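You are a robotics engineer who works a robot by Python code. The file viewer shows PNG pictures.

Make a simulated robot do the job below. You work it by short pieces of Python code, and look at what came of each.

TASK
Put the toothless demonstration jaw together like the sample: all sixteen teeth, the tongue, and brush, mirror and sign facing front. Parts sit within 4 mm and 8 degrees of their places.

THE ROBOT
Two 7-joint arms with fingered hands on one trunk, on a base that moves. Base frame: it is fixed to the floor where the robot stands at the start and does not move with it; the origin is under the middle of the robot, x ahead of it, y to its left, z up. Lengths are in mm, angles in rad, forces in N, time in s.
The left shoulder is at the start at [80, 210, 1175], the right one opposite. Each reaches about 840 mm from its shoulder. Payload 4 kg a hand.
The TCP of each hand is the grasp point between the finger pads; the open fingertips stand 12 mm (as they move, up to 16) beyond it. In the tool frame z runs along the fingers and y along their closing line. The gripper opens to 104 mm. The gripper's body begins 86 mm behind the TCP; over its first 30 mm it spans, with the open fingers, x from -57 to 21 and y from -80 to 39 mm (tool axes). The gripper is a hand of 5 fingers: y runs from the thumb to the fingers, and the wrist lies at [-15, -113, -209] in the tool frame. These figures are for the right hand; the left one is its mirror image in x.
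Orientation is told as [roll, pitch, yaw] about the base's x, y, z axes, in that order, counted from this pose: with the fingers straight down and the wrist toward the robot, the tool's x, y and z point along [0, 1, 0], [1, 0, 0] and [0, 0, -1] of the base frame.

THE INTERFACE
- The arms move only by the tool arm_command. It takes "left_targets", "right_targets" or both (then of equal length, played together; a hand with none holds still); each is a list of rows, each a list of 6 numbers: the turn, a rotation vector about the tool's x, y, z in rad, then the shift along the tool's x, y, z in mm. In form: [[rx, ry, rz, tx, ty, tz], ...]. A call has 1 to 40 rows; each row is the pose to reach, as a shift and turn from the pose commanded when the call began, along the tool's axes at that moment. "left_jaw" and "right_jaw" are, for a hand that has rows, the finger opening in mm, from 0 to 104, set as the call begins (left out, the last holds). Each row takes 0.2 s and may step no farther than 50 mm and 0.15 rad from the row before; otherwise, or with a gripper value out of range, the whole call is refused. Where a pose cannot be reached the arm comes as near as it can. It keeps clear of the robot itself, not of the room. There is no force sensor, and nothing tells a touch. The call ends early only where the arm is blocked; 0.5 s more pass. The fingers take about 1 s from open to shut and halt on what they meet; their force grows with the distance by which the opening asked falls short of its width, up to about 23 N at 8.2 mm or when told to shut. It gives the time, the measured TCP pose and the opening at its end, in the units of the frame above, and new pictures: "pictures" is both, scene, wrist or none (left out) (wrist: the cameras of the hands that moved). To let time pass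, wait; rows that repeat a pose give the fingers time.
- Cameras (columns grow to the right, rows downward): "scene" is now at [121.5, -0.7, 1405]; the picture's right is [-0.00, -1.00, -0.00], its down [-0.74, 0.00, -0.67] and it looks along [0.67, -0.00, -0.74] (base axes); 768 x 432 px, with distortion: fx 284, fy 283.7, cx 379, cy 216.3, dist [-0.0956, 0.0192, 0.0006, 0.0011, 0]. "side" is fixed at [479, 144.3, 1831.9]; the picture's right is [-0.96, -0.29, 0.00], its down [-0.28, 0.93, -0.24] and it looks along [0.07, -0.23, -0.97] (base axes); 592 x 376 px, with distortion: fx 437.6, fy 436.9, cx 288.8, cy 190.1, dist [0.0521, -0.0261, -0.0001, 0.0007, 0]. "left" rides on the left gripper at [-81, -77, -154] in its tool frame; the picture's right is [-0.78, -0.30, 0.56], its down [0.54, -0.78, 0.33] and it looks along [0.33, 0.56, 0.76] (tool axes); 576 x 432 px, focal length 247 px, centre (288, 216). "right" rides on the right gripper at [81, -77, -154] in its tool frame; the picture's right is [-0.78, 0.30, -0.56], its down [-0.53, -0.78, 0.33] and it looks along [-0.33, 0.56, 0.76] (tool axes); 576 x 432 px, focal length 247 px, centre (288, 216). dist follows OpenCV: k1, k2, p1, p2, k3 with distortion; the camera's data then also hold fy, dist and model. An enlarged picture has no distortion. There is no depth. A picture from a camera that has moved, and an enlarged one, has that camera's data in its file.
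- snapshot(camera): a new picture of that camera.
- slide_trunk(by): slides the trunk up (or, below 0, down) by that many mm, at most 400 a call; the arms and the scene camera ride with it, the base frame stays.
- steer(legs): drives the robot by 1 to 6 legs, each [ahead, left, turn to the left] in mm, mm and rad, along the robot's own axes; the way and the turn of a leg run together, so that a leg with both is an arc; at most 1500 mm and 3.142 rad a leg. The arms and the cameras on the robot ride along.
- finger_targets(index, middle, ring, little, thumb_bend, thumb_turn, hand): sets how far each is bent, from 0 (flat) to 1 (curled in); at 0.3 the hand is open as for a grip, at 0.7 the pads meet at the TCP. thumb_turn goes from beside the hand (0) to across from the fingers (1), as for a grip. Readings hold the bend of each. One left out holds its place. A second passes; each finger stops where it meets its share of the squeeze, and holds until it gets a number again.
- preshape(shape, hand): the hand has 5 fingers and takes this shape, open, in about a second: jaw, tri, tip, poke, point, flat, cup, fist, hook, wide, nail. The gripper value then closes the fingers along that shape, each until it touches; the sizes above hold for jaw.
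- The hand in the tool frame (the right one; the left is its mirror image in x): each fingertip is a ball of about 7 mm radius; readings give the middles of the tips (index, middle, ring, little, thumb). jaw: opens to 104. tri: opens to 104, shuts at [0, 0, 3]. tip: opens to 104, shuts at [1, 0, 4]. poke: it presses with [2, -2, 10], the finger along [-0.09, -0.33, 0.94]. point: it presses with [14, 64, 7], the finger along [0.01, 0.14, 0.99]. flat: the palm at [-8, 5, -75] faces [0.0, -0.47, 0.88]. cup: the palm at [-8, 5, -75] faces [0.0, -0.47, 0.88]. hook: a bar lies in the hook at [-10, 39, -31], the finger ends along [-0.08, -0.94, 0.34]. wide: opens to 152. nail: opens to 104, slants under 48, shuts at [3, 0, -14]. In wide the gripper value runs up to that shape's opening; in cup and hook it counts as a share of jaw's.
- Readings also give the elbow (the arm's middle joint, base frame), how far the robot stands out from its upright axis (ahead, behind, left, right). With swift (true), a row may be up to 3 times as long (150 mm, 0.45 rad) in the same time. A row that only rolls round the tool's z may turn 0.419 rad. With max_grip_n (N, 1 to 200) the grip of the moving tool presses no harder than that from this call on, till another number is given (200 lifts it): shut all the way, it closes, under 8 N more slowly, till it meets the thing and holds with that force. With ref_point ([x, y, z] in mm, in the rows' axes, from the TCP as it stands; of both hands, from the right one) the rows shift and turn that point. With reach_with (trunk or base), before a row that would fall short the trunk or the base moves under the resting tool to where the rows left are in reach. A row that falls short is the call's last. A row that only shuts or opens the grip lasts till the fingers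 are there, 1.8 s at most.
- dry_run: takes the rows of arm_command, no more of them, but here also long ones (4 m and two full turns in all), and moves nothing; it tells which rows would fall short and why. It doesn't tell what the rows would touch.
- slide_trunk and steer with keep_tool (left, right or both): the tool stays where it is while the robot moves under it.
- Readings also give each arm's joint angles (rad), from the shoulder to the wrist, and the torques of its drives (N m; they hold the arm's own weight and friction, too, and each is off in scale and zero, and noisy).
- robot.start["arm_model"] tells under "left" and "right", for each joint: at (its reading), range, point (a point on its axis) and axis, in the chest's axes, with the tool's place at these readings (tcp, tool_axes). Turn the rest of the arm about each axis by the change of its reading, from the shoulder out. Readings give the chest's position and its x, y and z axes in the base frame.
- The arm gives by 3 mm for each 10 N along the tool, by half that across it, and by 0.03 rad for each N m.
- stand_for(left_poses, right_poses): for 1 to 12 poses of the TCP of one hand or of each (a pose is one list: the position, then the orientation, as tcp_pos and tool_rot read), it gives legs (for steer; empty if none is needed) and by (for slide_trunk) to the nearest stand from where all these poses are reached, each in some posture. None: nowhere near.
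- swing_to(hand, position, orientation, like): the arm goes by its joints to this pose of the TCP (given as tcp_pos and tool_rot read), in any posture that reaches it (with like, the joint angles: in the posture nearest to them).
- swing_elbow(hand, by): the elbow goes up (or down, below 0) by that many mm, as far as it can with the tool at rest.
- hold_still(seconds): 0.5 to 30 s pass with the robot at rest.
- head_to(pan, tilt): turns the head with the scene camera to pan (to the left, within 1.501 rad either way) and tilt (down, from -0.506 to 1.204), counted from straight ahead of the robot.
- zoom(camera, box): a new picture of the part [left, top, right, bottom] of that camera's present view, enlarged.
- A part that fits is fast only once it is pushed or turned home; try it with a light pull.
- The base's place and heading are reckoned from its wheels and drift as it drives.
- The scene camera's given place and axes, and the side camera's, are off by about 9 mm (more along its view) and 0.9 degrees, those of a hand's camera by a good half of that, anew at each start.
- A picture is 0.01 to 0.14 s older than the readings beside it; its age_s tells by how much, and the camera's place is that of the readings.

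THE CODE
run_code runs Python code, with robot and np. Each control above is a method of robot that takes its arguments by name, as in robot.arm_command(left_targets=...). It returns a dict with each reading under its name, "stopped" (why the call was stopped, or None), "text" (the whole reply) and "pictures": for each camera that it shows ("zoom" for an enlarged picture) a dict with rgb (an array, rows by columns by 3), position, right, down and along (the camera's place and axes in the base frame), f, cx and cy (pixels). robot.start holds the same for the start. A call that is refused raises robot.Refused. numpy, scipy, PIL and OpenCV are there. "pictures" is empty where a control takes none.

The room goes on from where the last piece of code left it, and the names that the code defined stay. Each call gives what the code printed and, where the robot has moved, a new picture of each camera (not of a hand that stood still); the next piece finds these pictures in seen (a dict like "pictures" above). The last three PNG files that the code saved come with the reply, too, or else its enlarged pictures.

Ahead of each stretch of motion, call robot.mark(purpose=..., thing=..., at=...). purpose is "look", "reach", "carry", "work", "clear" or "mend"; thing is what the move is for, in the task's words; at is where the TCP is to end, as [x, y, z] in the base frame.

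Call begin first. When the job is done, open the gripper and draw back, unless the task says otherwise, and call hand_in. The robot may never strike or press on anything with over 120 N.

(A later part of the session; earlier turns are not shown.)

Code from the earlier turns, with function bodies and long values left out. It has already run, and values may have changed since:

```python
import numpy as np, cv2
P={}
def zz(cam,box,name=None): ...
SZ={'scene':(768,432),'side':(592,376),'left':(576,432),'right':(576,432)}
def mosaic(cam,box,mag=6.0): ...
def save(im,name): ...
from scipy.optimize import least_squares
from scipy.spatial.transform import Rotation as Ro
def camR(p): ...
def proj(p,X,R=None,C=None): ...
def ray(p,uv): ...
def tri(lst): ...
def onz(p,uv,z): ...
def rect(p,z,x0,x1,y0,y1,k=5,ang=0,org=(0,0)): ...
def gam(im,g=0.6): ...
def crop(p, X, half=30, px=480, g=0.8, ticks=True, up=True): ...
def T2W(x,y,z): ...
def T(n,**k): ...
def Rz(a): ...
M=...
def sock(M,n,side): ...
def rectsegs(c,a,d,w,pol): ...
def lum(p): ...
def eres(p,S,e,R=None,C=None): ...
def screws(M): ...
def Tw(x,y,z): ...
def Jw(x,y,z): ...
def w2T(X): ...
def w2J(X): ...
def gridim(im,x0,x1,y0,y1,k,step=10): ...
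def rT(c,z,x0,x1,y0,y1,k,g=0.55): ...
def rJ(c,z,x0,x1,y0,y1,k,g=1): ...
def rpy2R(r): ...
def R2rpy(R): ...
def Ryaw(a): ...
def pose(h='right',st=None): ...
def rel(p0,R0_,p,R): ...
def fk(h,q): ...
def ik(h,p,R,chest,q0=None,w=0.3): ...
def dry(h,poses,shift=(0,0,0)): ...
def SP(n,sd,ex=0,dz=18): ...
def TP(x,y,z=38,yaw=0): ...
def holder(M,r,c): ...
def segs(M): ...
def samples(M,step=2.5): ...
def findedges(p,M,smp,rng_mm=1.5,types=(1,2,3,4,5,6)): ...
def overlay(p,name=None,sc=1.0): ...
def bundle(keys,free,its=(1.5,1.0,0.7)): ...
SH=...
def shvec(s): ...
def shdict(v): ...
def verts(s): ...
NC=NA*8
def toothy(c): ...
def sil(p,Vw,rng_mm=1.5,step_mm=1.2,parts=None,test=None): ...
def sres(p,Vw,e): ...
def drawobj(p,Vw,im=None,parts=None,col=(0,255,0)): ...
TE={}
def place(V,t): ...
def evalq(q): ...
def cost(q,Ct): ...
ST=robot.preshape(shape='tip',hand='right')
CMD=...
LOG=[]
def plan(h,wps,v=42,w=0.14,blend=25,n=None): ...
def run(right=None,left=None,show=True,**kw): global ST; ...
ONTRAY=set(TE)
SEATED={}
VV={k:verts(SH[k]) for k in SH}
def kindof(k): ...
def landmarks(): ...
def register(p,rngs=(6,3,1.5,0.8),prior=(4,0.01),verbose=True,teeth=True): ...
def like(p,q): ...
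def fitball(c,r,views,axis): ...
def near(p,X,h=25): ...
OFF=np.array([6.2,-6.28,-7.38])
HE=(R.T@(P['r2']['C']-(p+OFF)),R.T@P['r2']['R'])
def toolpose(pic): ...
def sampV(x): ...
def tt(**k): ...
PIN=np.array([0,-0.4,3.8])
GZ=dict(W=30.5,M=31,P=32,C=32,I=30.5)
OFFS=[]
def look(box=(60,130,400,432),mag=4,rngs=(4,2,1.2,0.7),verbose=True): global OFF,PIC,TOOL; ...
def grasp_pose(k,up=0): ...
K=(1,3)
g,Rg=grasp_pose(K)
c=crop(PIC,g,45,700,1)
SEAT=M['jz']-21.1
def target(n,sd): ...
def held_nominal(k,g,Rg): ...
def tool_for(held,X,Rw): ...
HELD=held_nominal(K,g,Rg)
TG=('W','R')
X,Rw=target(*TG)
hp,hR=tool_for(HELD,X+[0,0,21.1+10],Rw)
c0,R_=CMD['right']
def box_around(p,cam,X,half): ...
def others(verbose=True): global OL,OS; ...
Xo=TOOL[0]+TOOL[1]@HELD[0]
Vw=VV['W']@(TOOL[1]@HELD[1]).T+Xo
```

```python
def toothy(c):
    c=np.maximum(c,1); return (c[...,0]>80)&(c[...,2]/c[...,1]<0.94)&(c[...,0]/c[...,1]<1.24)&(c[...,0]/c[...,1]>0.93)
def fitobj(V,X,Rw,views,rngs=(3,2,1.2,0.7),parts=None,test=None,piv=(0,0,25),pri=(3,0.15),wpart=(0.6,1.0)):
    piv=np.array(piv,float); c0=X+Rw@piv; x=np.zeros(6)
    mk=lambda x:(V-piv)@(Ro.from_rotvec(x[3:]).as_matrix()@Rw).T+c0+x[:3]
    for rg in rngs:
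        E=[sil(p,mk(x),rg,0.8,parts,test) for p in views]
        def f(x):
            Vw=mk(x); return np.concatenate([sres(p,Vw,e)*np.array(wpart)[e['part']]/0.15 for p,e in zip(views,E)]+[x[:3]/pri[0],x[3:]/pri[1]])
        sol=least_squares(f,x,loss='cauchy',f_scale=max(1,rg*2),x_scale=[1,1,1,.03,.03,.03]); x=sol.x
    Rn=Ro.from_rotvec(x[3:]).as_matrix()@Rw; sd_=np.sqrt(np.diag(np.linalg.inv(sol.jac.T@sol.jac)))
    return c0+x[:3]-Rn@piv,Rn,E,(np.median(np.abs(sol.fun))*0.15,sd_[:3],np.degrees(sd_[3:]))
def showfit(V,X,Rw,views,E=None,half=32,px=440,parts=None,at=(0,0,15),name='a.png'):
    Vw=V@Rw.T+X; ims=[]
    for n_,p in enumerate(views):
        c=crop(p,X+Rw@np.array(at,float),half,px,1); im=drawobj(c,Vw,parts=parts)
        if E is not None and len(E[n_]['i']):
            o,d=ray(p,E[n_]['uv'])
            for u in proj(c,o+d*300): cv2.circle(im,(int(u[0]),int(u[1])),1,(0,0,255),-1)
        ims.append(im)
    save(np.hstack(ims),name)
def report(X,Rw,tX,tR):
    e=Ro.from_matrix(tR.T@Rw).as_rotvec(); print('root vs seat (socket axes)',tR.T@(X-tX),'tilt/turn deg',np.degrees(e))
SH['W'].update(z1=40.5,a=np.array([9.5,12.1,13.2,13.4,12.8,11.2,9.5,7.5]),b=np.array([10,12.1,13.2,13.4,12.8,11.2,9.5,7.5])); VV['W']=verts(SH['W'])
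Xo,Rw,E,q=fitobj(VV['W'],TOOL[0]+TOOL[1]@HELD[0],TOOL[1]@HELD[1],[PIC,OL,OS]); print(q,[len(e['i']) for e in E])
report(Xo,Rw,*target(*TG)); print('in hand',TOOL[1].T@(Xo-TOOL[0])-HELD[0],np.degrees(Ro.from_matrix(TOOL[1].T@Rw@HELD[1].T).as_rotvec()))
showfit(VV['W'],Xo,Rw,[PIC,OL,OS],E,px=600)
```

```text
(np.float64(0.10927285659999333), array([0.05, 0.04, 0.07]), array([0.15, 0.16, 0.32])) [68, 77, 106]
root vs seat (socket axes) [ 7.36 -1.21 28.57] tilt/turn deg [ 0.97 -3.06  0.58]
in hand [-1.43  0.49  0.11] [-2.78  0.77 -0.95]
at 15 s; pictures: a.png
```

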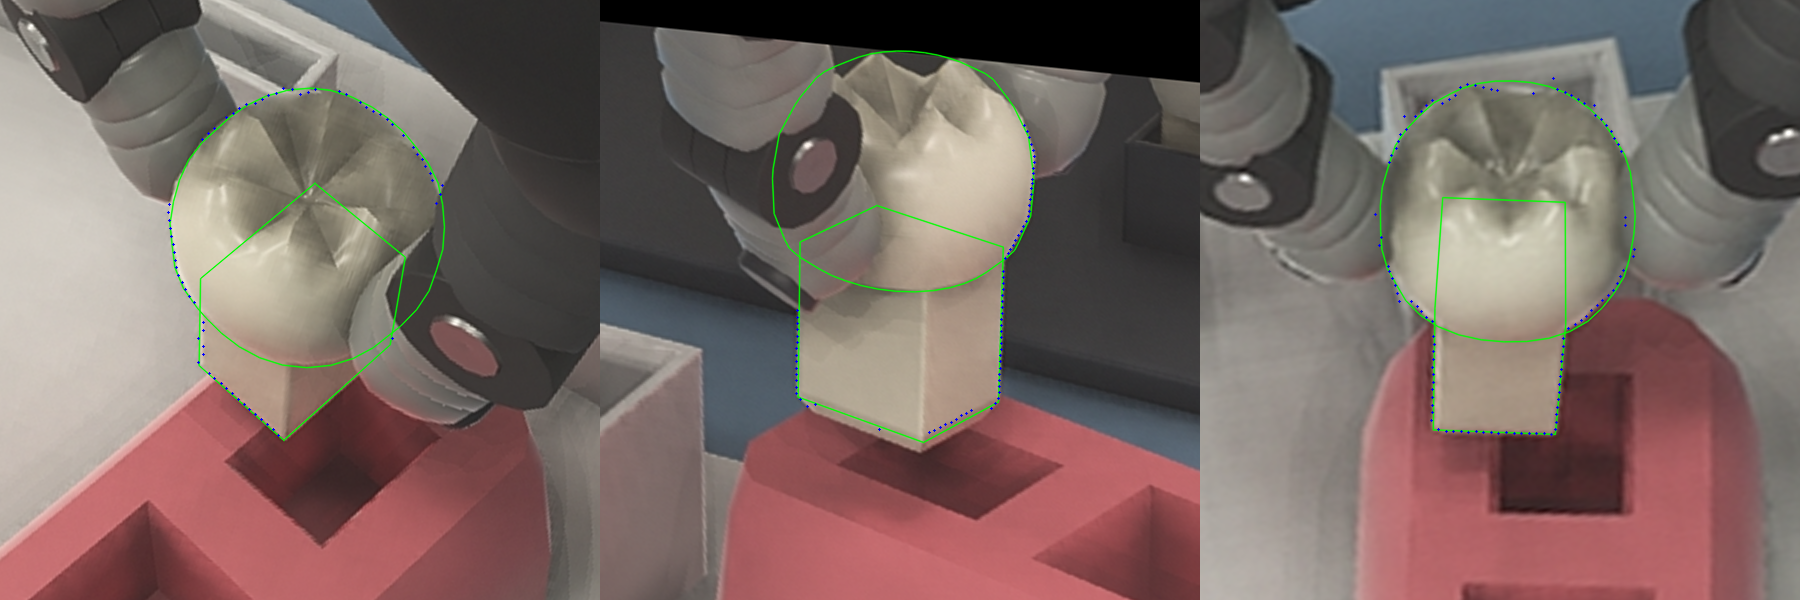

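```python
def set_held(Xo,Rw):
    global HELD,REF
    HELD=(TOOL[1].T@(Xo-TOOL[0]),TOOL[1].T@Rw); REF=(CMD['right'],TOOL)
def cmd_for(X,Rw):
    p,R=tool_for(HELD,X,Rw); (cp,cR),(tp,tR)=REF
    return cp+p-tp,R@tR.T@cR
set_held(Xo,Rw); tX,tR=target(*TG)
run(right=plan('right',[cmd_for(tX+[0,0,26.5],tR),cmd_for(tX+[0,0,22.5],tR)],v=8,blend=4))
def measure(V=None,verbose=False,**kw):
    global Xo,Rw,E
    V=VV[kindof(K)] if V is None else V
    look(rngs=(6,3,1.5,0.7),verbose=verbose); others(verbose)
    if not verbose: print('off',OFF,np.degrees(OFFS[-1][3]))
    Xo,Rw,E,q=fitobj(V,TOOL[0]+TOOL[1]@HELD[0],TOOL[1]@HELD[1],[PIC,OL,OS],**kw); print('fit %.2f'%q[0],q[1],q[2],[len(e['i']) for e in E])
    report(Xo,Rw,tX,tR); print('slip in hand',TOOL[1].T@(Xo-TOOL[0])-HELD[0],np.degrees(Ro.from_matrix(TOOL[1].T@Rw@HELD[1].T).as_rotvec()))
    showfit(V,Xo,Rw,[PIC,OL,OS],E,parts=kw.get('parts'))
measure()
```

```text
right 3 rows t 15.8 cmd [706.4  131.18 901.56] read-cmd [-0.4  -0.08 -0.86] [0.1  0.34 0.03] gap 19.8 tips [-0.1, 15.8, 3.8] [0.9, -19.0, 2.9] margin 0.53 elbow [454.0, -124.4, 1009.5]
off [ 6.98  1.05 -8.82] [ 0.24  0.18 -0.3 ]
fit 0.09 [0.04 0.04 0.05] [0.13 0.13 0.29] [76, 93, 115]
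root vs seat (socket axes) [-0.03  1.06 22.94] tilt/turn deg [ 0.34 -0.1  -2.32]
slip in hand [ 0.72  0.02 -0.06] [-0.17  0.41  2.37]
at 16 s; pictures: scene, right, side, a.png
```

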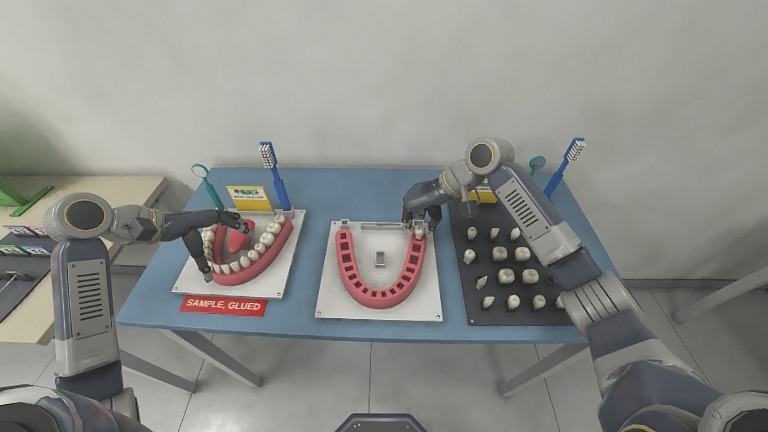

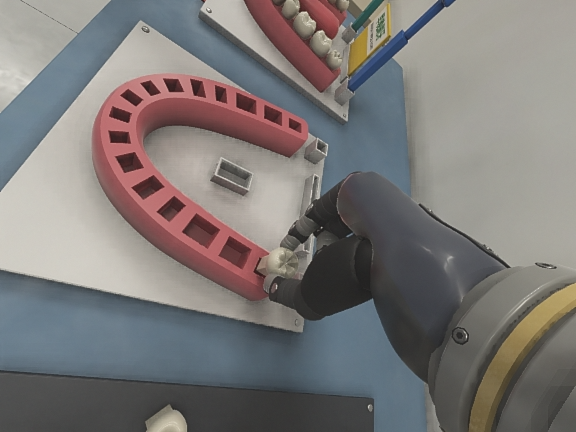

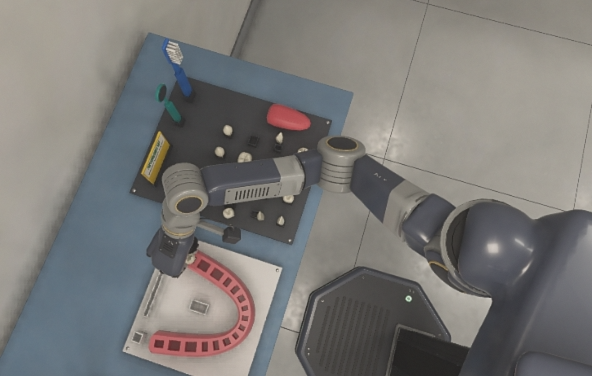

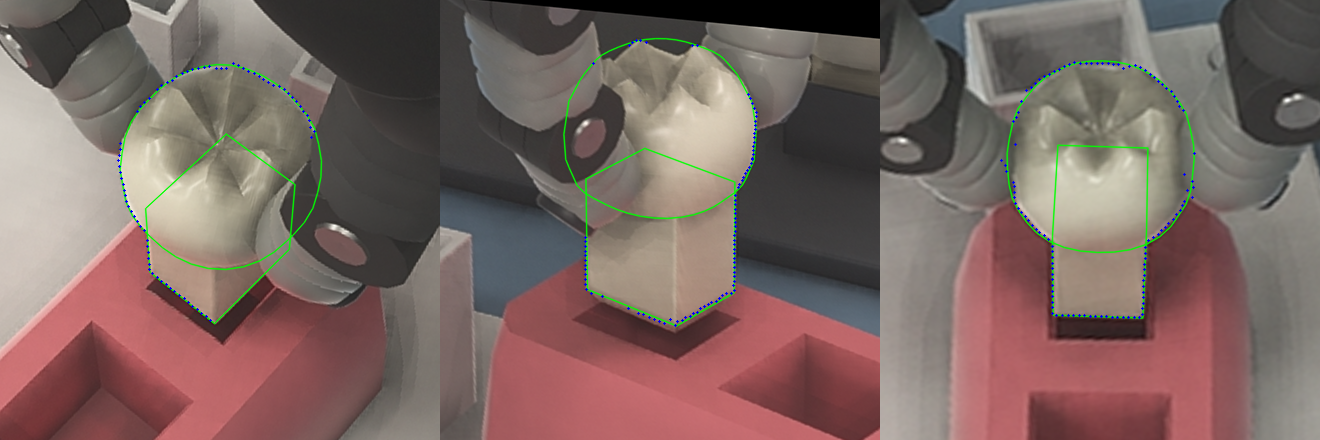

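```python
set_held(Xo,Rw)
robot.mark(purpose='work',thing='wisdom tooth',at=list(cmd_for(tX,tR)[0]))
run(right=[cmd_for(tX+[0,0,z],tR) for z in (21.5,17,10,4,0.5,-1.0)])
measure(); print(ST['right_joint torques'])
```

```text
right 6 rows t 17.3 cmd [707.19 131.05 877.62] read-cmd [-1.69 -0.15  0.58] [ 0.22  0.14 -0.15] gap 19.8 tips [-0.1, 15.8, 3.8] [0.9, -19.0, 2.9] margin 0.56 elbow [449.0, -119.0, 998.3]
off [ 6.31  0.96 -8.41] [ 0.32  0.11 -0.46]
fit 0.13 [0.13 0.11 0.11] [1.37 1.52 1.84] [47, 31, 72]
root vs seat (socket axes) [-1.25  9.73  1.08] tilt/turn deg [18.59  1.98 -0.4 ]
slip in hand [ 9.11 -0.96 -1.82] [ 1.64 18.68 -0.74]
[-1.66, 16.55, 4.9, 3.78, 0.88, 0.46, -0.01]
at 17 s; pictures: scene, right, side, a.png
```

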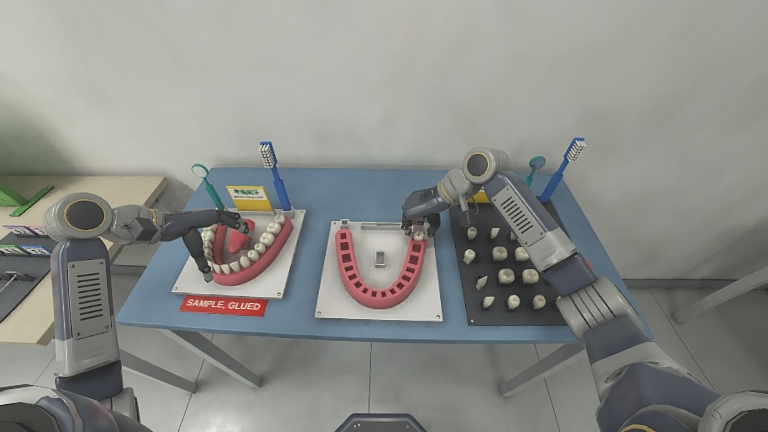

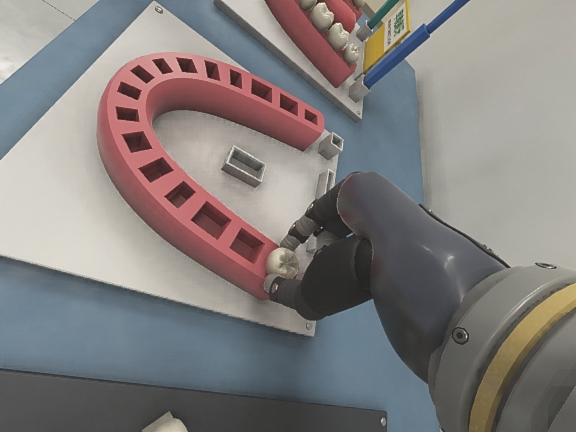

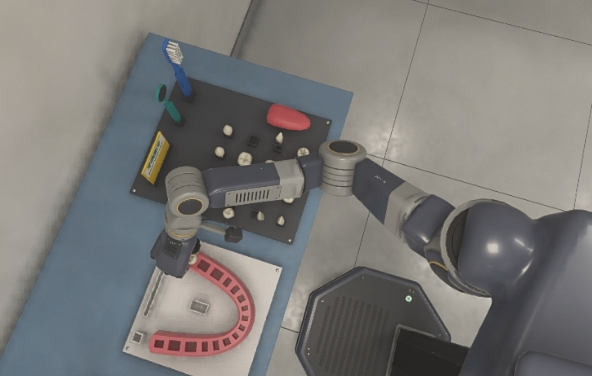

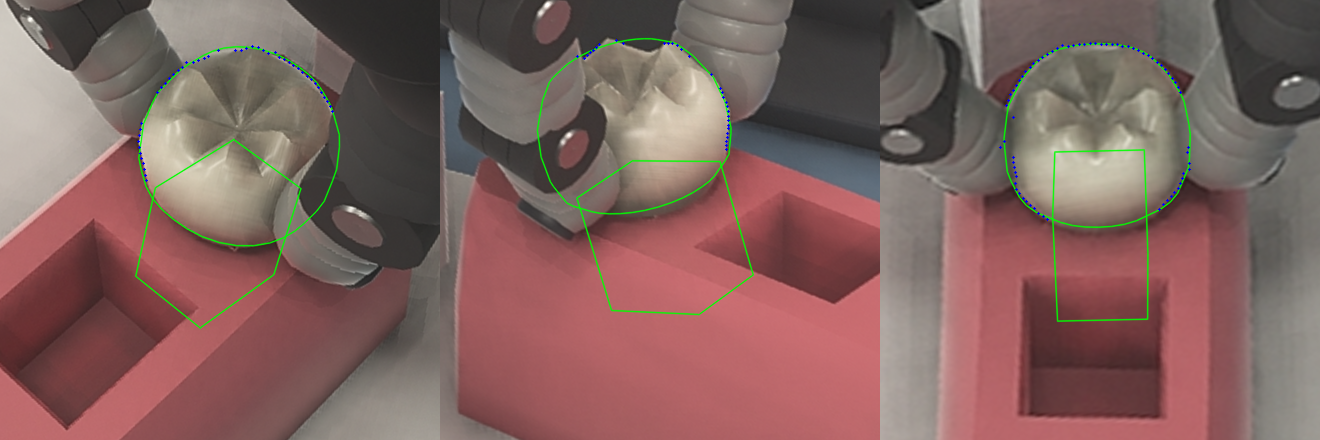

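```python
Xo,Rw,E,q=fitobj(VV['W'],tX,tR,[PIC,OL,OS],rngs=(1.5,1,0.7),parts=[np.arange(NC)],pri=(3,0.004)); report(Xo,Rw,tX,tR); print(q)
print('expected root from the tool',tR.T@(TOOL[0]+TOOL[1]@HELD[0]-tX))
for h,c,s_ in LOG[-4:]: print(s_['right_joint torques'])
```

```text
root vs seat (socket axes) [-0.32  0.37 -0.32] tilt/turn deg [-0.   -0.01 -0.03]
(np.float64(0.10333788985492365), array([0.06, 0.05, 0.07]), array([0.23, 0.23, 0.23]))
expected root from the tool [-0.17  0.6  -0.6 ]
[-1.1, 12.75, 4.04, 4.49, 0.1, 0.72, -0.02]
[-1.13, 17.09, 5.55, 3.79, 0.78, 0.59, -0.04]
[-1.19, 16.93, 5.49, 3.38, 0.73, 0.62, -0.05]
[-1.66, 16.55, 4.9, 3.78, 0.88, 0.46, -0.01]
at 17 s; pictures: none, as the robot has not moved
```

```python
run(right=[cmd_for(tX+[0,0,z],tR) for z in (-3.5,-3.5)]); print(ST['right_joint torques'])
look(verbose=False); Xo,Rw,E,q=fitobj(VV['W'],tX,tR,[PIC],rngs=(2,1,0.7),parts=[np.arange(NC)],pri=(3,0.004)); report(Xo,Rw,tX,tR); print('tool says',tR.T@(TOOL[0]+TOOL[1]@HELD[0]-tX))
run(right=[cmd_for(tX+[0,0,z],tR) for z in (2.0,)]); print(ST['right_joint torques'])
measure(rngs=(3,1.5,0.7),parts=[np.arange(NC)],pri=(3,0.004))
```

```text
right 2 rows t 17.8 cmd [707.19 131.05 875.12] read-cmd [-1.79 -0.05  2.58] [ 0.32  0.06 -0.03] gap 19.7 tips [-0.1, 15.8, 3.8] [0.9, -19.0, 2.9] margin 0.56 elbow [449.0, -119.0, 998.3]
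[-1.35, 14.86, 4.07, 2.63, 0.4, 0.3, -0.09]
root vs seat (socket axes) [  5.22  -5.34 -10.11] tilt/turn deg [ 0.04 -0.03  0.06]
tool says [-0.03  0.59 -1.14]
right 1 rows t 18.7 cmd [707.19 131.05 880.62] read-cmd [-1.79 -0.35  0.88] [ 0.18  0.26 -0.04] gap 19.4 tips [-0.1, 15.8, 3.8] [0.9, -19.0, 2.9] margin 0.55 elbow [450.1, -119.5, 996.7]
[-1.28, 17.06, 5.33, 3.46, 0.84, 0.39, -0.03]
off [ 5.51  0.75 -8.74] [ 0.34  0.11 -0.45]
fit 0.11 [0.06 0.05 0.07] [0.23 0.23 0.23] [52, 31, 75]
root vs seat (socket axes) [-0.56  0.87  2.23] tilt/turn deg [-0.05 -0.16 -0.17]
slip in hand [-0.47 -0.04 -0.14] [-0.03  0.01  0.02]
at 19 s; pictures: scene, side, a.png
```

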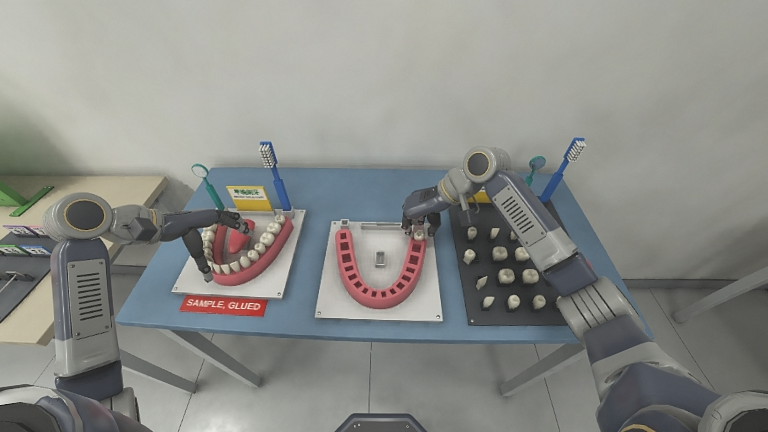

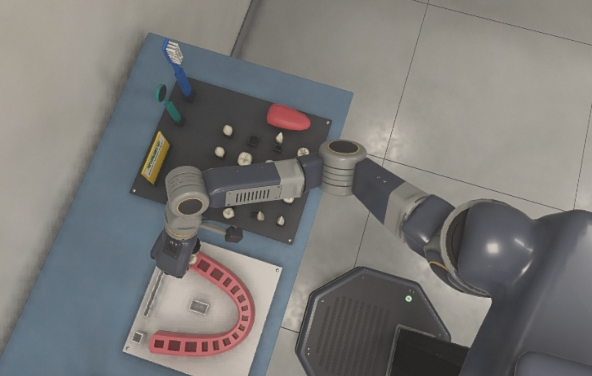

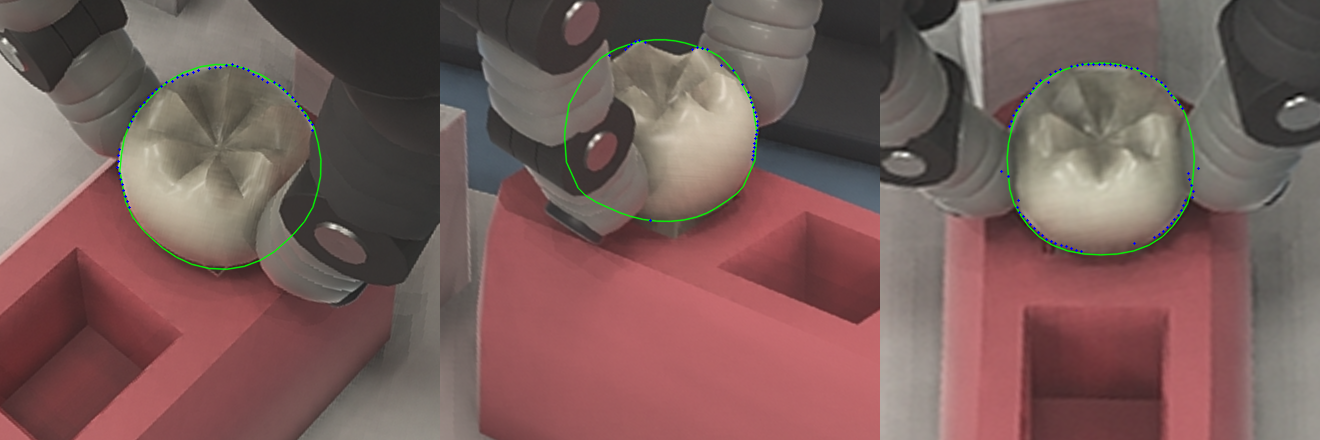

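```python
def predoff(p,yaw):
    F=np.array([np.r_[o[0]/[250,250,250],o[1]/1.2] for o in OFFS]); Y=np.array([o[2] for o in OFFS]); x=np.r_[np.asarray(p)/250,yaw/1.2]
    k=lambda A,B: 16*np.exp(-0.5*((A[:,None]-B[None])**2).sum(-1)/1.5**2)
    nz=0.25+0.01*np.arange(len(F))[::-1]; m=Y.mean(0)
    return m+(k(x[None],F)@np.linalg.solve(k(F,F)+np.diag(nz),Y-m))[0]
def tocmd(p,R): return p-predoff(p,R2rpy(R)[2]),R
NAME=dict(I='incisor',C='canine',P='premolar',M='molar',W='wisdom tooth'); OPEN=dict(I=29,C=34,P=38,M=44,W=40)
def release_and_go(nextk,up=28,opening=None):
    global K,g,Rg
    SEATED[TG]=VV[kindof(K)]@tR.T+tX; kd=kindof(K)
    c0,R_=CMD['right']; K=nextk; g,Rg=grasp_pose(K); hp,hR=tocmd(g+[0,0,up],Rg)
    op=opening or max(OPEN[kindof(K)],OPEN[kd]-4)
    robot.mark(purpose='clear',thing=NAME[kd],at=list(c0+[0,0,40]))
    run(right=[CMD['right']],right_jaw=op,show=False)
    robot.mark(purpose='reach',thing=NAME[kindof(K)],at=list(hp-[0,0,up]))
    top=max(c0[2]+55,hp[2]+30)
    run(right=plan('right',[(c0+[0,0,28],R_),(np.r_[c0[:2],top],R_),(np.r_[hp[:2],top-15],hR),(hp,hR)],v=[25,40,48,30],blend=[5,25,20]))
    look(rngs=(6,3,1.5,0.7)); print('hover error',TOOL[0]-g-[0,0,up])
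    c=crop(PIC,g+[0,0,8],50,500,1); save(drawobj(c,place(VV[kindof(K)],TE[K])),'a.png')
run(right=[cmd_for(tX+[0,0,-0.8],tR)])
release_and_go((1,2))
```

```text
right 1 rows t 19.2 cmd [707.19 131.05 877.82] read-cmd [-1.19  0.25  1.08] [ 0.18  0.26 -0.16] gap 19.4 tips [-0.1, 15.8, 3.8] [0.9, -19.0, 2.9] margin 0.56 elbow [450.4, -118.7, 997.4]
right 14 rows t 24.4 cmd [ 668.95 -118.41  885.13] read-cmd [-2.25  0.21  0.57] [0.12 0.23 0.11] gap 43.6 tips [-0.5, 29.4, 3.8] [1.3, -30.5, 2.8] margin 0.55 elbow [303.9, -157.2, 929.1]
reg right [ 0 18  0  0  0  0] 376 med 0.22 inl 0.99 [ 1.08 -3.18  0.44] [ 0.04  0.11 -0.17]
TCP [ 674.95 -120.97  876.61] off [ 6.01 -2.56 -8.52] rot err deg [ 0.04  0.11 -0.17]
hover error [-0.14  2.6  -1.28]
at 24 s; pictures: scene, right, side, a.png
```

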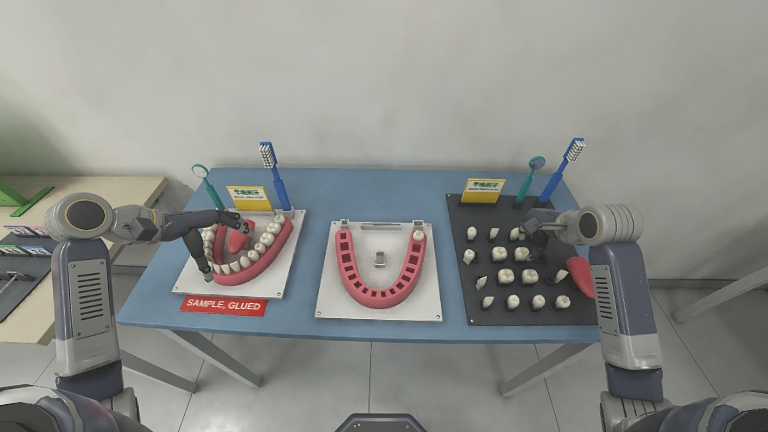

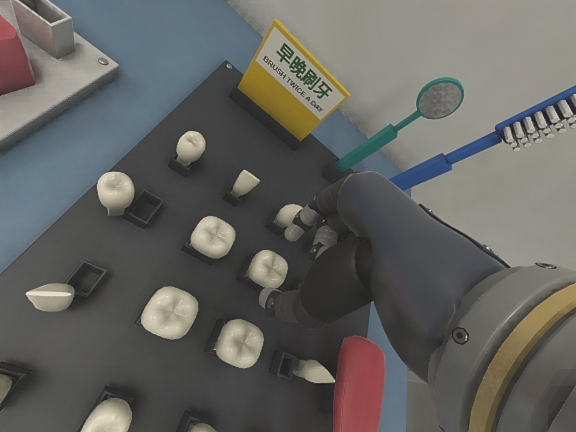

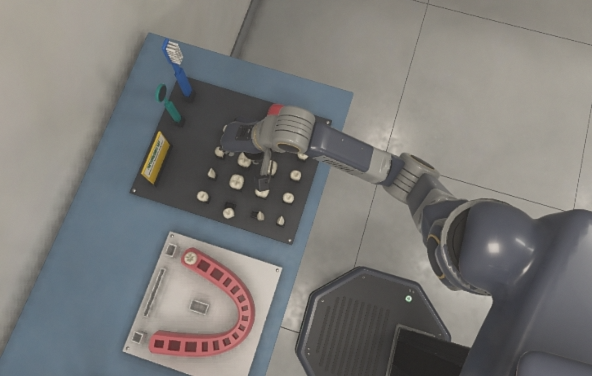

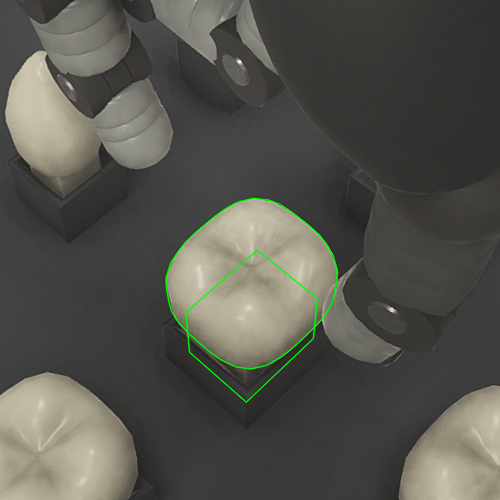

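```python
PIN=np.array([0.2,-0.3,3.5])
def descend():
    global g,Rg
    g,Rg=grasp_pose(K); cp,cR=CMD['right']; t=cp+g-TOOL[0]; R=Rg@TOOL[1].T@cR
    run(right=plan('right',[(t+[0,0,14],R),(t,R)],v=16,blend=6))
    look(); print('grasp error (tool axes)',Rg.T@(TOOL[0]-g))
    return np.abs((Rg.T@(TOOL[0]-g))).max()
def grab_and_carry(n,sd,force=12,hover=10,fix=False):
    global HELD,TG,tX,tR
    TG=(n,sd); tX,tR=target(n,sd); ONTRAY.discard(K)
    c0,R_=CMD['right']
    HELD=held_nominal(K,*TOOL)
    run(right=[CMD['right']],right_jaw=0,max_grip_n=force)
    hp,hR=tocmd(*tool_for(HELD,tX+[0,0,21.1+hover],tR))
    robot.mark(purpose='carry',thing=NAME[kindof(K)],at=list(hp-[0,0,21.1+hover]))
    run(right=plan('right',[(c0+[0,0,25],R_),(c0+[0,0,88],R_),(hp+[0,0,45],hR),(hp,hR)],v=[16,35,45,22],blend=[5,32,22]))
    measure()
err=descend()
if err<1.2: grab_and_carry('M2','R')
```

```text
right 3 rows t 25.5 cmd [ 668.98 -121.2   858.11] read-cmd [-2.08  0.5   1.89] [ 0.04  0.34 -0.  ] gap 43.6 tips [-0.5, 29.4, 3.8] [1.3, -30.5, 2.8] margin 0.62 elbow [289.7, -146.7, 921.1]
reg right [ 0 12  0  0  0  0] 337 med 0.25 inl 0.98 [0.08 0.27 0.7 ] [ 0.06  0.26 -0.3 ]
TCP [ 673.88 -123.75  849.84] off [ 4.9  -2.55 -8.27] rot err deg [ 0.06  0.26 -0.3 ]
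grasp error (tool axes) [-0.02 -1.1  -0.25]
right 1 rows t 27.0 cmd [ 668.98 -121.2   858.11] read-cmd [-1.68  0.6   1.89] [ 0.04  0.34 -0.  ] gap 24.9 tips [0.1, 17.3, 4.5] [0.2, -20.8, 3.3] margin 0.62 elbow [289.7, -146.7, 921.1]
right 16 rows t 30.6 cmd [677.63 135.43 909.93] read-cmd [-1.03 -1.63  2.37] [ 0.04  0.27 -0.03] gap 24.8 tips [0.1, 17.3, 4.5] [0.2, -20.8, 3.3] margin 0.51 elbow [437.8, -134.7, 993.0]
off [ 6.73 -1.24 -6.8 ] [ 0.17  0.2  -0.37]
fit 0.10 [0.04 0.03 0.05] [0.13 0.12 0.21] [110, 79, 139]
root vs seat (socket axes) [-3.57 -0.67 32.98] tilt/turn deg [ 0.13 -0.76 -0.43]
slip in hand [-0.1 -1.4 -0.1] [-0.64 -0.1   0.06]
at 31 s; pictures: scene, right, side, a.png
```

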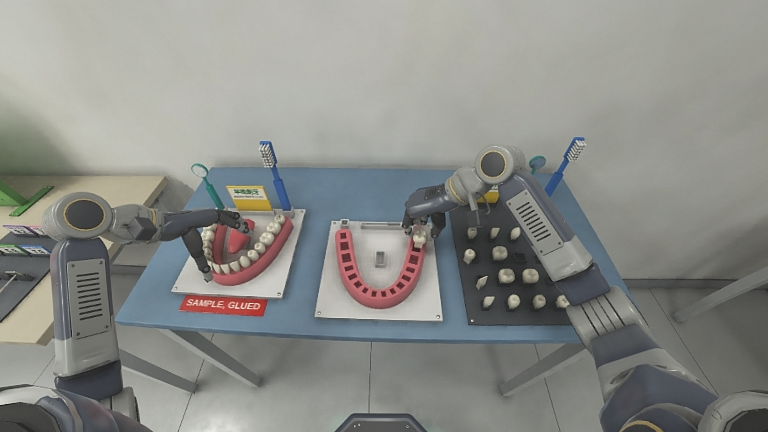

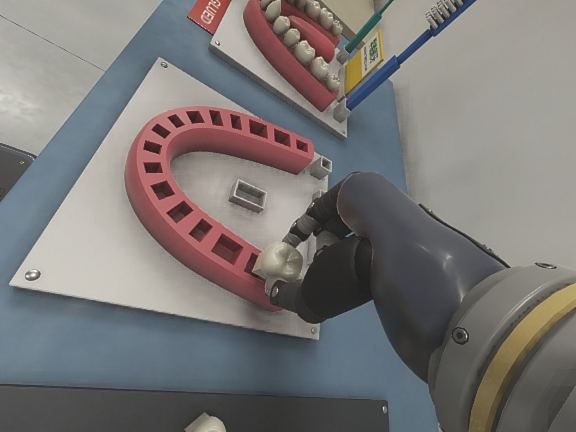

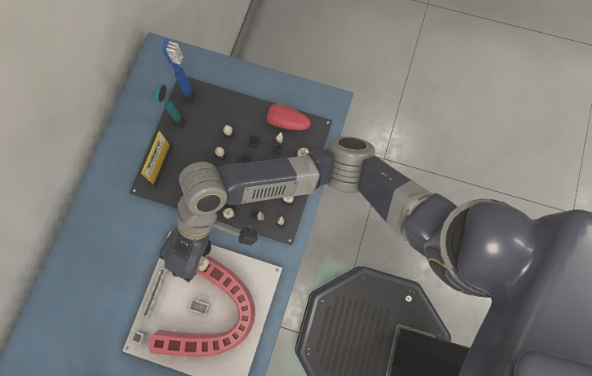

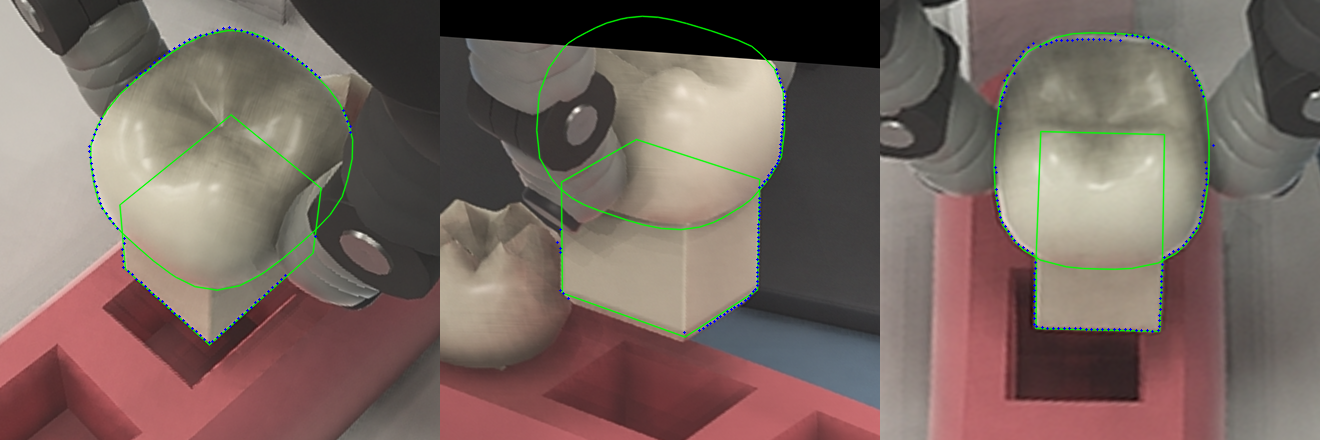

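```python
def others(verbose=True):
    global OL,OS
    OL=mosaic('left',[330,0,560,180]); OL['R'],OL['C']=P['l2']['R'].copy(),P['l2']['C'].copy(); register(OL,(2,1.2,0.7),prior=(1.5,0.003),verbose=verbose)
    OS=mosaic('scene',[322,200,450,325]); OS['R'],OS['C']=P['sc2']['R'].copy(),P['sc2']['C'].copy(); register(OS,(2,1.2,0.7),prior=(1.5,0.003),verbose=verbose)
def err_now():
    return tR.T@(Xo-tX),np.degrees(Ro.from_matrix(tR.T@Rw).as_rotvec())
def to_rim():
    set_held(Xo,Rw); ff=np.array([0.4,0,0])
    run(right=plan('right',[cmd_for(tX+ff+[0,0,27],tR),cmd_for(tX+ff+[0,0,22.6],tR)],v=9,w=0.08,blend=3),show=False)
    measure(); e,a=err_now(); return np.abs(e[:2]).max()<1.5 and np.abs(a).max()<3.5 and e[2]>20.9
def push_home():
    global Xs_
    set_held(Xo,Rw); z0=err_now()[0][2]
    robot.mark(purpose='work',thing=NAME[kindof(K)],at=list(cmd_for(tX,tR)[0]))
    run(right=[cmd_for(tX+[f,0,z],tR) for z,f in ((z0-1.2,0),(16,0.2),(8,0.4),(2,0.5),(-1.3,0.5))])
    look(verbose=False); others(False); V=VV[kindof(K)]
    X1,R1,E,q=fitobj(V,tX,tR,[PIC,OL,OS],rngs=(2.5,1.5,0.7),parts=[np.arange(NC)],pri=(2,0.01))
    print('SEATED? fit %.2f'%q[0],[len(e['i']) for e in E],end=' '); report(X1,R1,tX,tR); tz=tR.T@(TOOL[0]+TOOL[1]@HELD[0]-tX); print('  by the tool',tz,'torques',ST['right_joint torques'][1:4])
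    showfit(V,X1,R1,[PIC,OL,OS],E,parts=[np.arange(NC)],px=360,at=(0,0,30),name='b.png')
    e=tR.T@(X1-tX); return abs(e[2])<1.0 and np.abs(e[:2]).max()<1.6 and q[0]<0.25 and abs(tz[2])<1.6
if to_rim(): print(push_home())
```

```text
off [ 4.19 -0.15 -8.  ] [ 0.4   0.14 -0.33]
fit 0.09 [0.03 0.03 0.03] [0.13 0.14 0.21] [83, 103, 113]
root vs seat (socket axes) [ 0.72  2.32 21.53] tilt/turn deg [-0.07 -0.4   0.14]
slip in hand [-0.02  0.02 -0.13] [-0.16 -0.07 -0.1 ]
at 32 s; pictures: scene, right, side, a.png
```

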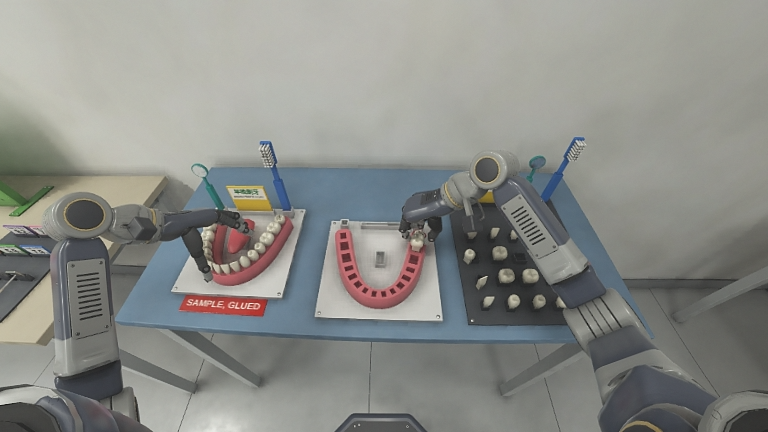

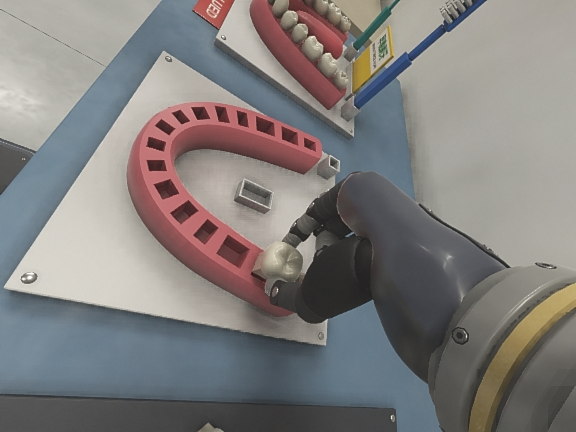

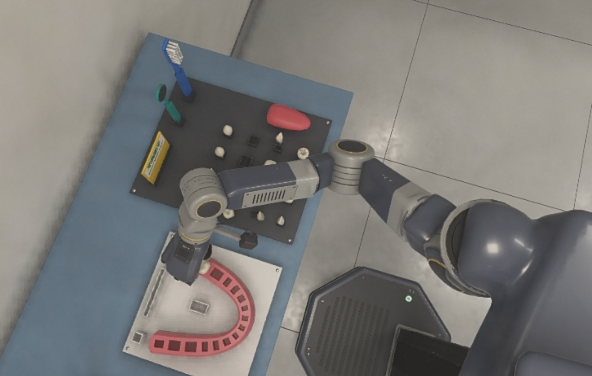

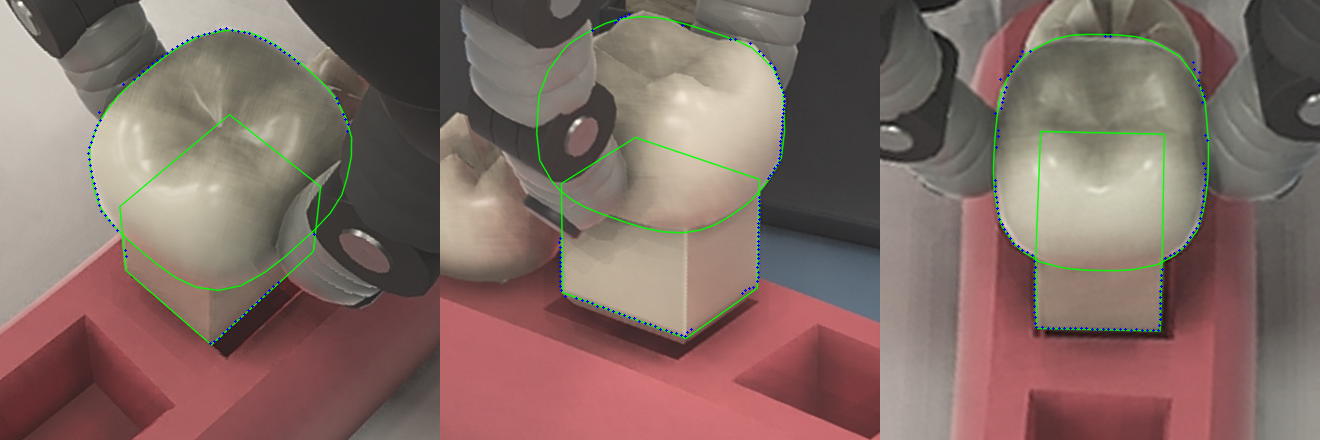

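```python
print(np.array([l[2]['right_joint angles'] for l in LOG[-2:]]).tolist(),[l[2]['chest position'] for l in LOG[-4:]],OS['C']-P['sc2']['C'],OL['C']-P['l2']['C'])
def recentre():
    set_held(Xo,Rw); z0=max(21.3,err_now()[0][2]-0.3)
    run(right=[cmd_for(tX+[0,0,z0],tR)],show=False); measure()
    e,a=err_now(); return np.abs(e[:2]).max()<1.5 and np.abs(a).max()<3.5
if recentre(): print(push_home())
```

```text
[[0.548, 0.962, -0.963, 1.443, 1.264, -1.497, -0.716], [0.539, 0.941, -0.979, 1.44, 1.243, -1.482, -0.724]] [[164.6, 217.9, 1173.7], [164.9, 217.9, 1173.7], [164.8, 217.7, 1175.2], [164.8, 217.7, 1175.2]] [ 0.86  1.25 -0.39] [0.39 0.25 0.15]
off [ 4.11  0.41 -8.65] [ 0.23  0.05 -0.18]
fit 0.10 [0.03 0.03 0.03] [0.12 0.12 0.21] [86, 123, 112]
root vs seat (socket axes) [ 0.72  0.92 20.59] tilt/turn deg [ 0.2  -0.41 -2.21]
slip in hand [0.8  0.29 0.06] [-0.57  0.36  2.35]
right 5 rows t 33.4 cmd [681.55 137.89 877.42] read-cmd [-2.25  0.41  1.68] [-0.07  0.25 -0.12] gap 24.2 tips [0.1, 17.3, 4.5] [1.2, -20.6, 2.6] margin 0.54 elbow [435.8, -122.6, 985.6]
SEATED? fit 0.15 [67, 51, 98] root vs seat (socket axes) [2.44 5.87 0.95] tilt/turn deg [12.05 -4.18  1.2 ]
  by the tool [ 0.37 -0.6  -0.47] torques [16.17, 5.32, 3.73]
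False
at 33 s; pictures: scene, right, side, a.png, b.png
```

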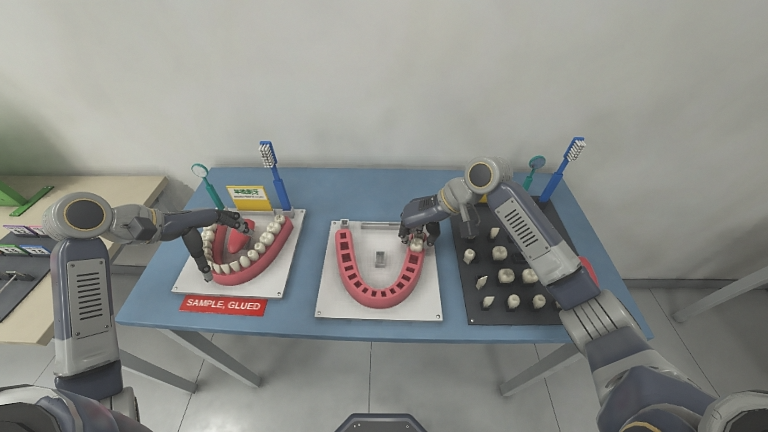

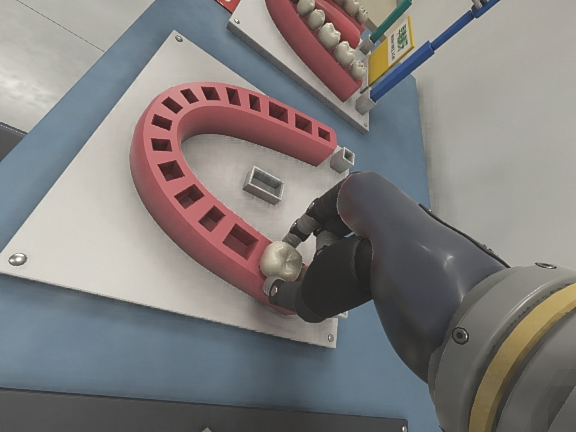

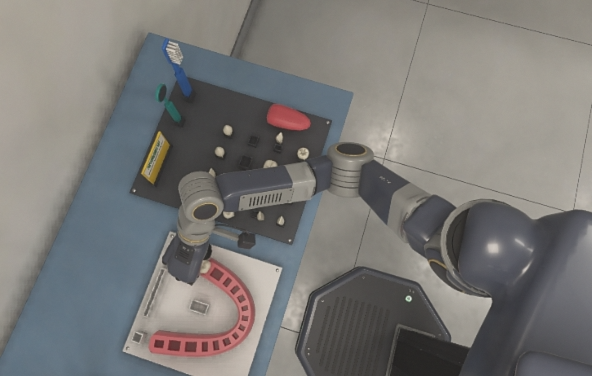

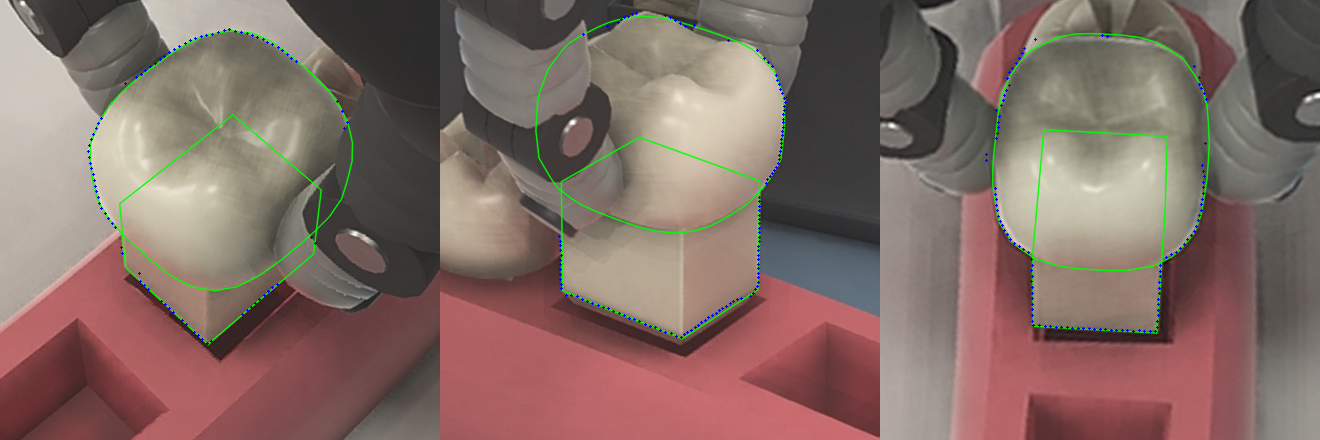

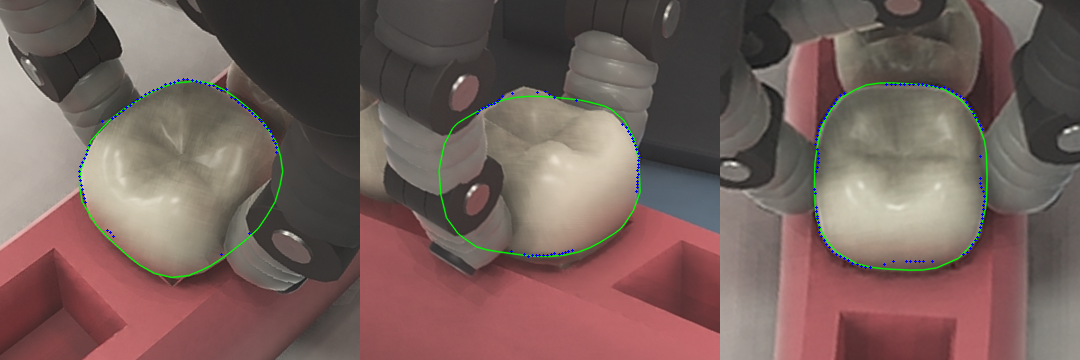

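```python
def fitobj(V,X,Rw,views,rngs=(3,2,1.2,0.7),parts=None,test=None,piv=(0,0,25),pri=(3,0.15),wpart=(0.6,1.0,1.0,1.0)):
    piv=np.array(piv,float); c0=X+Rw@piv; x=np.zeros(6)
    mk=lambda x:(V-piv)@(Ro.from_rotvec(x[3:]).as_matrix()@Rw).T+c0+x[:3]
    for rg in rngs:
        E=[sil(p,mk(x),rg,0.8,parts,test) for p in views]; fs=max(1,rg*2)
        def f(x):
            Vw=mk(x); r=np.concatenate([sres(p,Vw,e)*np.array(wpart)[e['part']]/0.15 for p,e in zip(views,E)])
            return np.r_[np.sign(r)*fs*np.sqrt(np.log1p((r/fs)**2)),x[:3]/pri[0],x[3:]/pri[1]]
        sol=least_squares(f,x,x_scale=[1,1,1,.03,.03,.03]); x=sol.x
    Rn=Ro.from_rotvec(x[3:]).as_matrix()@Rw; sd_=np.sqrt(np.diag(np.linalg.inv(sol.jac.T@sol.jac)))
    return c0+x[:3]-Rn@piv,Rn,E,(np.median(np.abs(sol.fun))*0.15,sd_[:3],np.degrees(sd_[3:]))
X1,R1,E,q=fitobj(VV['M'],tX,tR,[PIC,OL,OS],rngs=(2.5,1.5,0.7),parts=[np.arange(NC)],pri=(2,0.005)); report(X1,R1,tX,tR); print(q)
if abs((X1-tX)[2])<0.8: release_and_go((2,2))
```

```text
root vs seat (socket axes) [ 0.18 -0.48  0.  ] tilt/turn deg [0.16 0.09 0.07]
(np.float64(0.09371809811387825), array([0.05, 0.04, 0.05]), array([0.26, 0.26, 0.25]))
right 14 rows t 38.2 cmd [ 607.16 -118.34  885.33] read-cmd [-1.06 -0.86  1.47] [-0.11  0.17 -0.06] gap 43.5 tips [-0.6, 28.8, 4.6] [0.2, -29.1, 3.0] margin 0.45 elbow [260.2, -124.5, 906.2]
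reg right [ 0 35  0  0  0  0] 383 med 0.20 inl 0.96 [ 0.86 -3.89 -0.2 ] [-0.05 -0.01 -0.32]
TCP [ 611.94 -122.16  877.4 ] off [ 4.79 -3.81 -7.94] rot err deg [-0.05 -0.01 -0.32]
hover error [-0.11  0.06 -0.19]
at 38 s; pictures: scene, right, side, a.png
```

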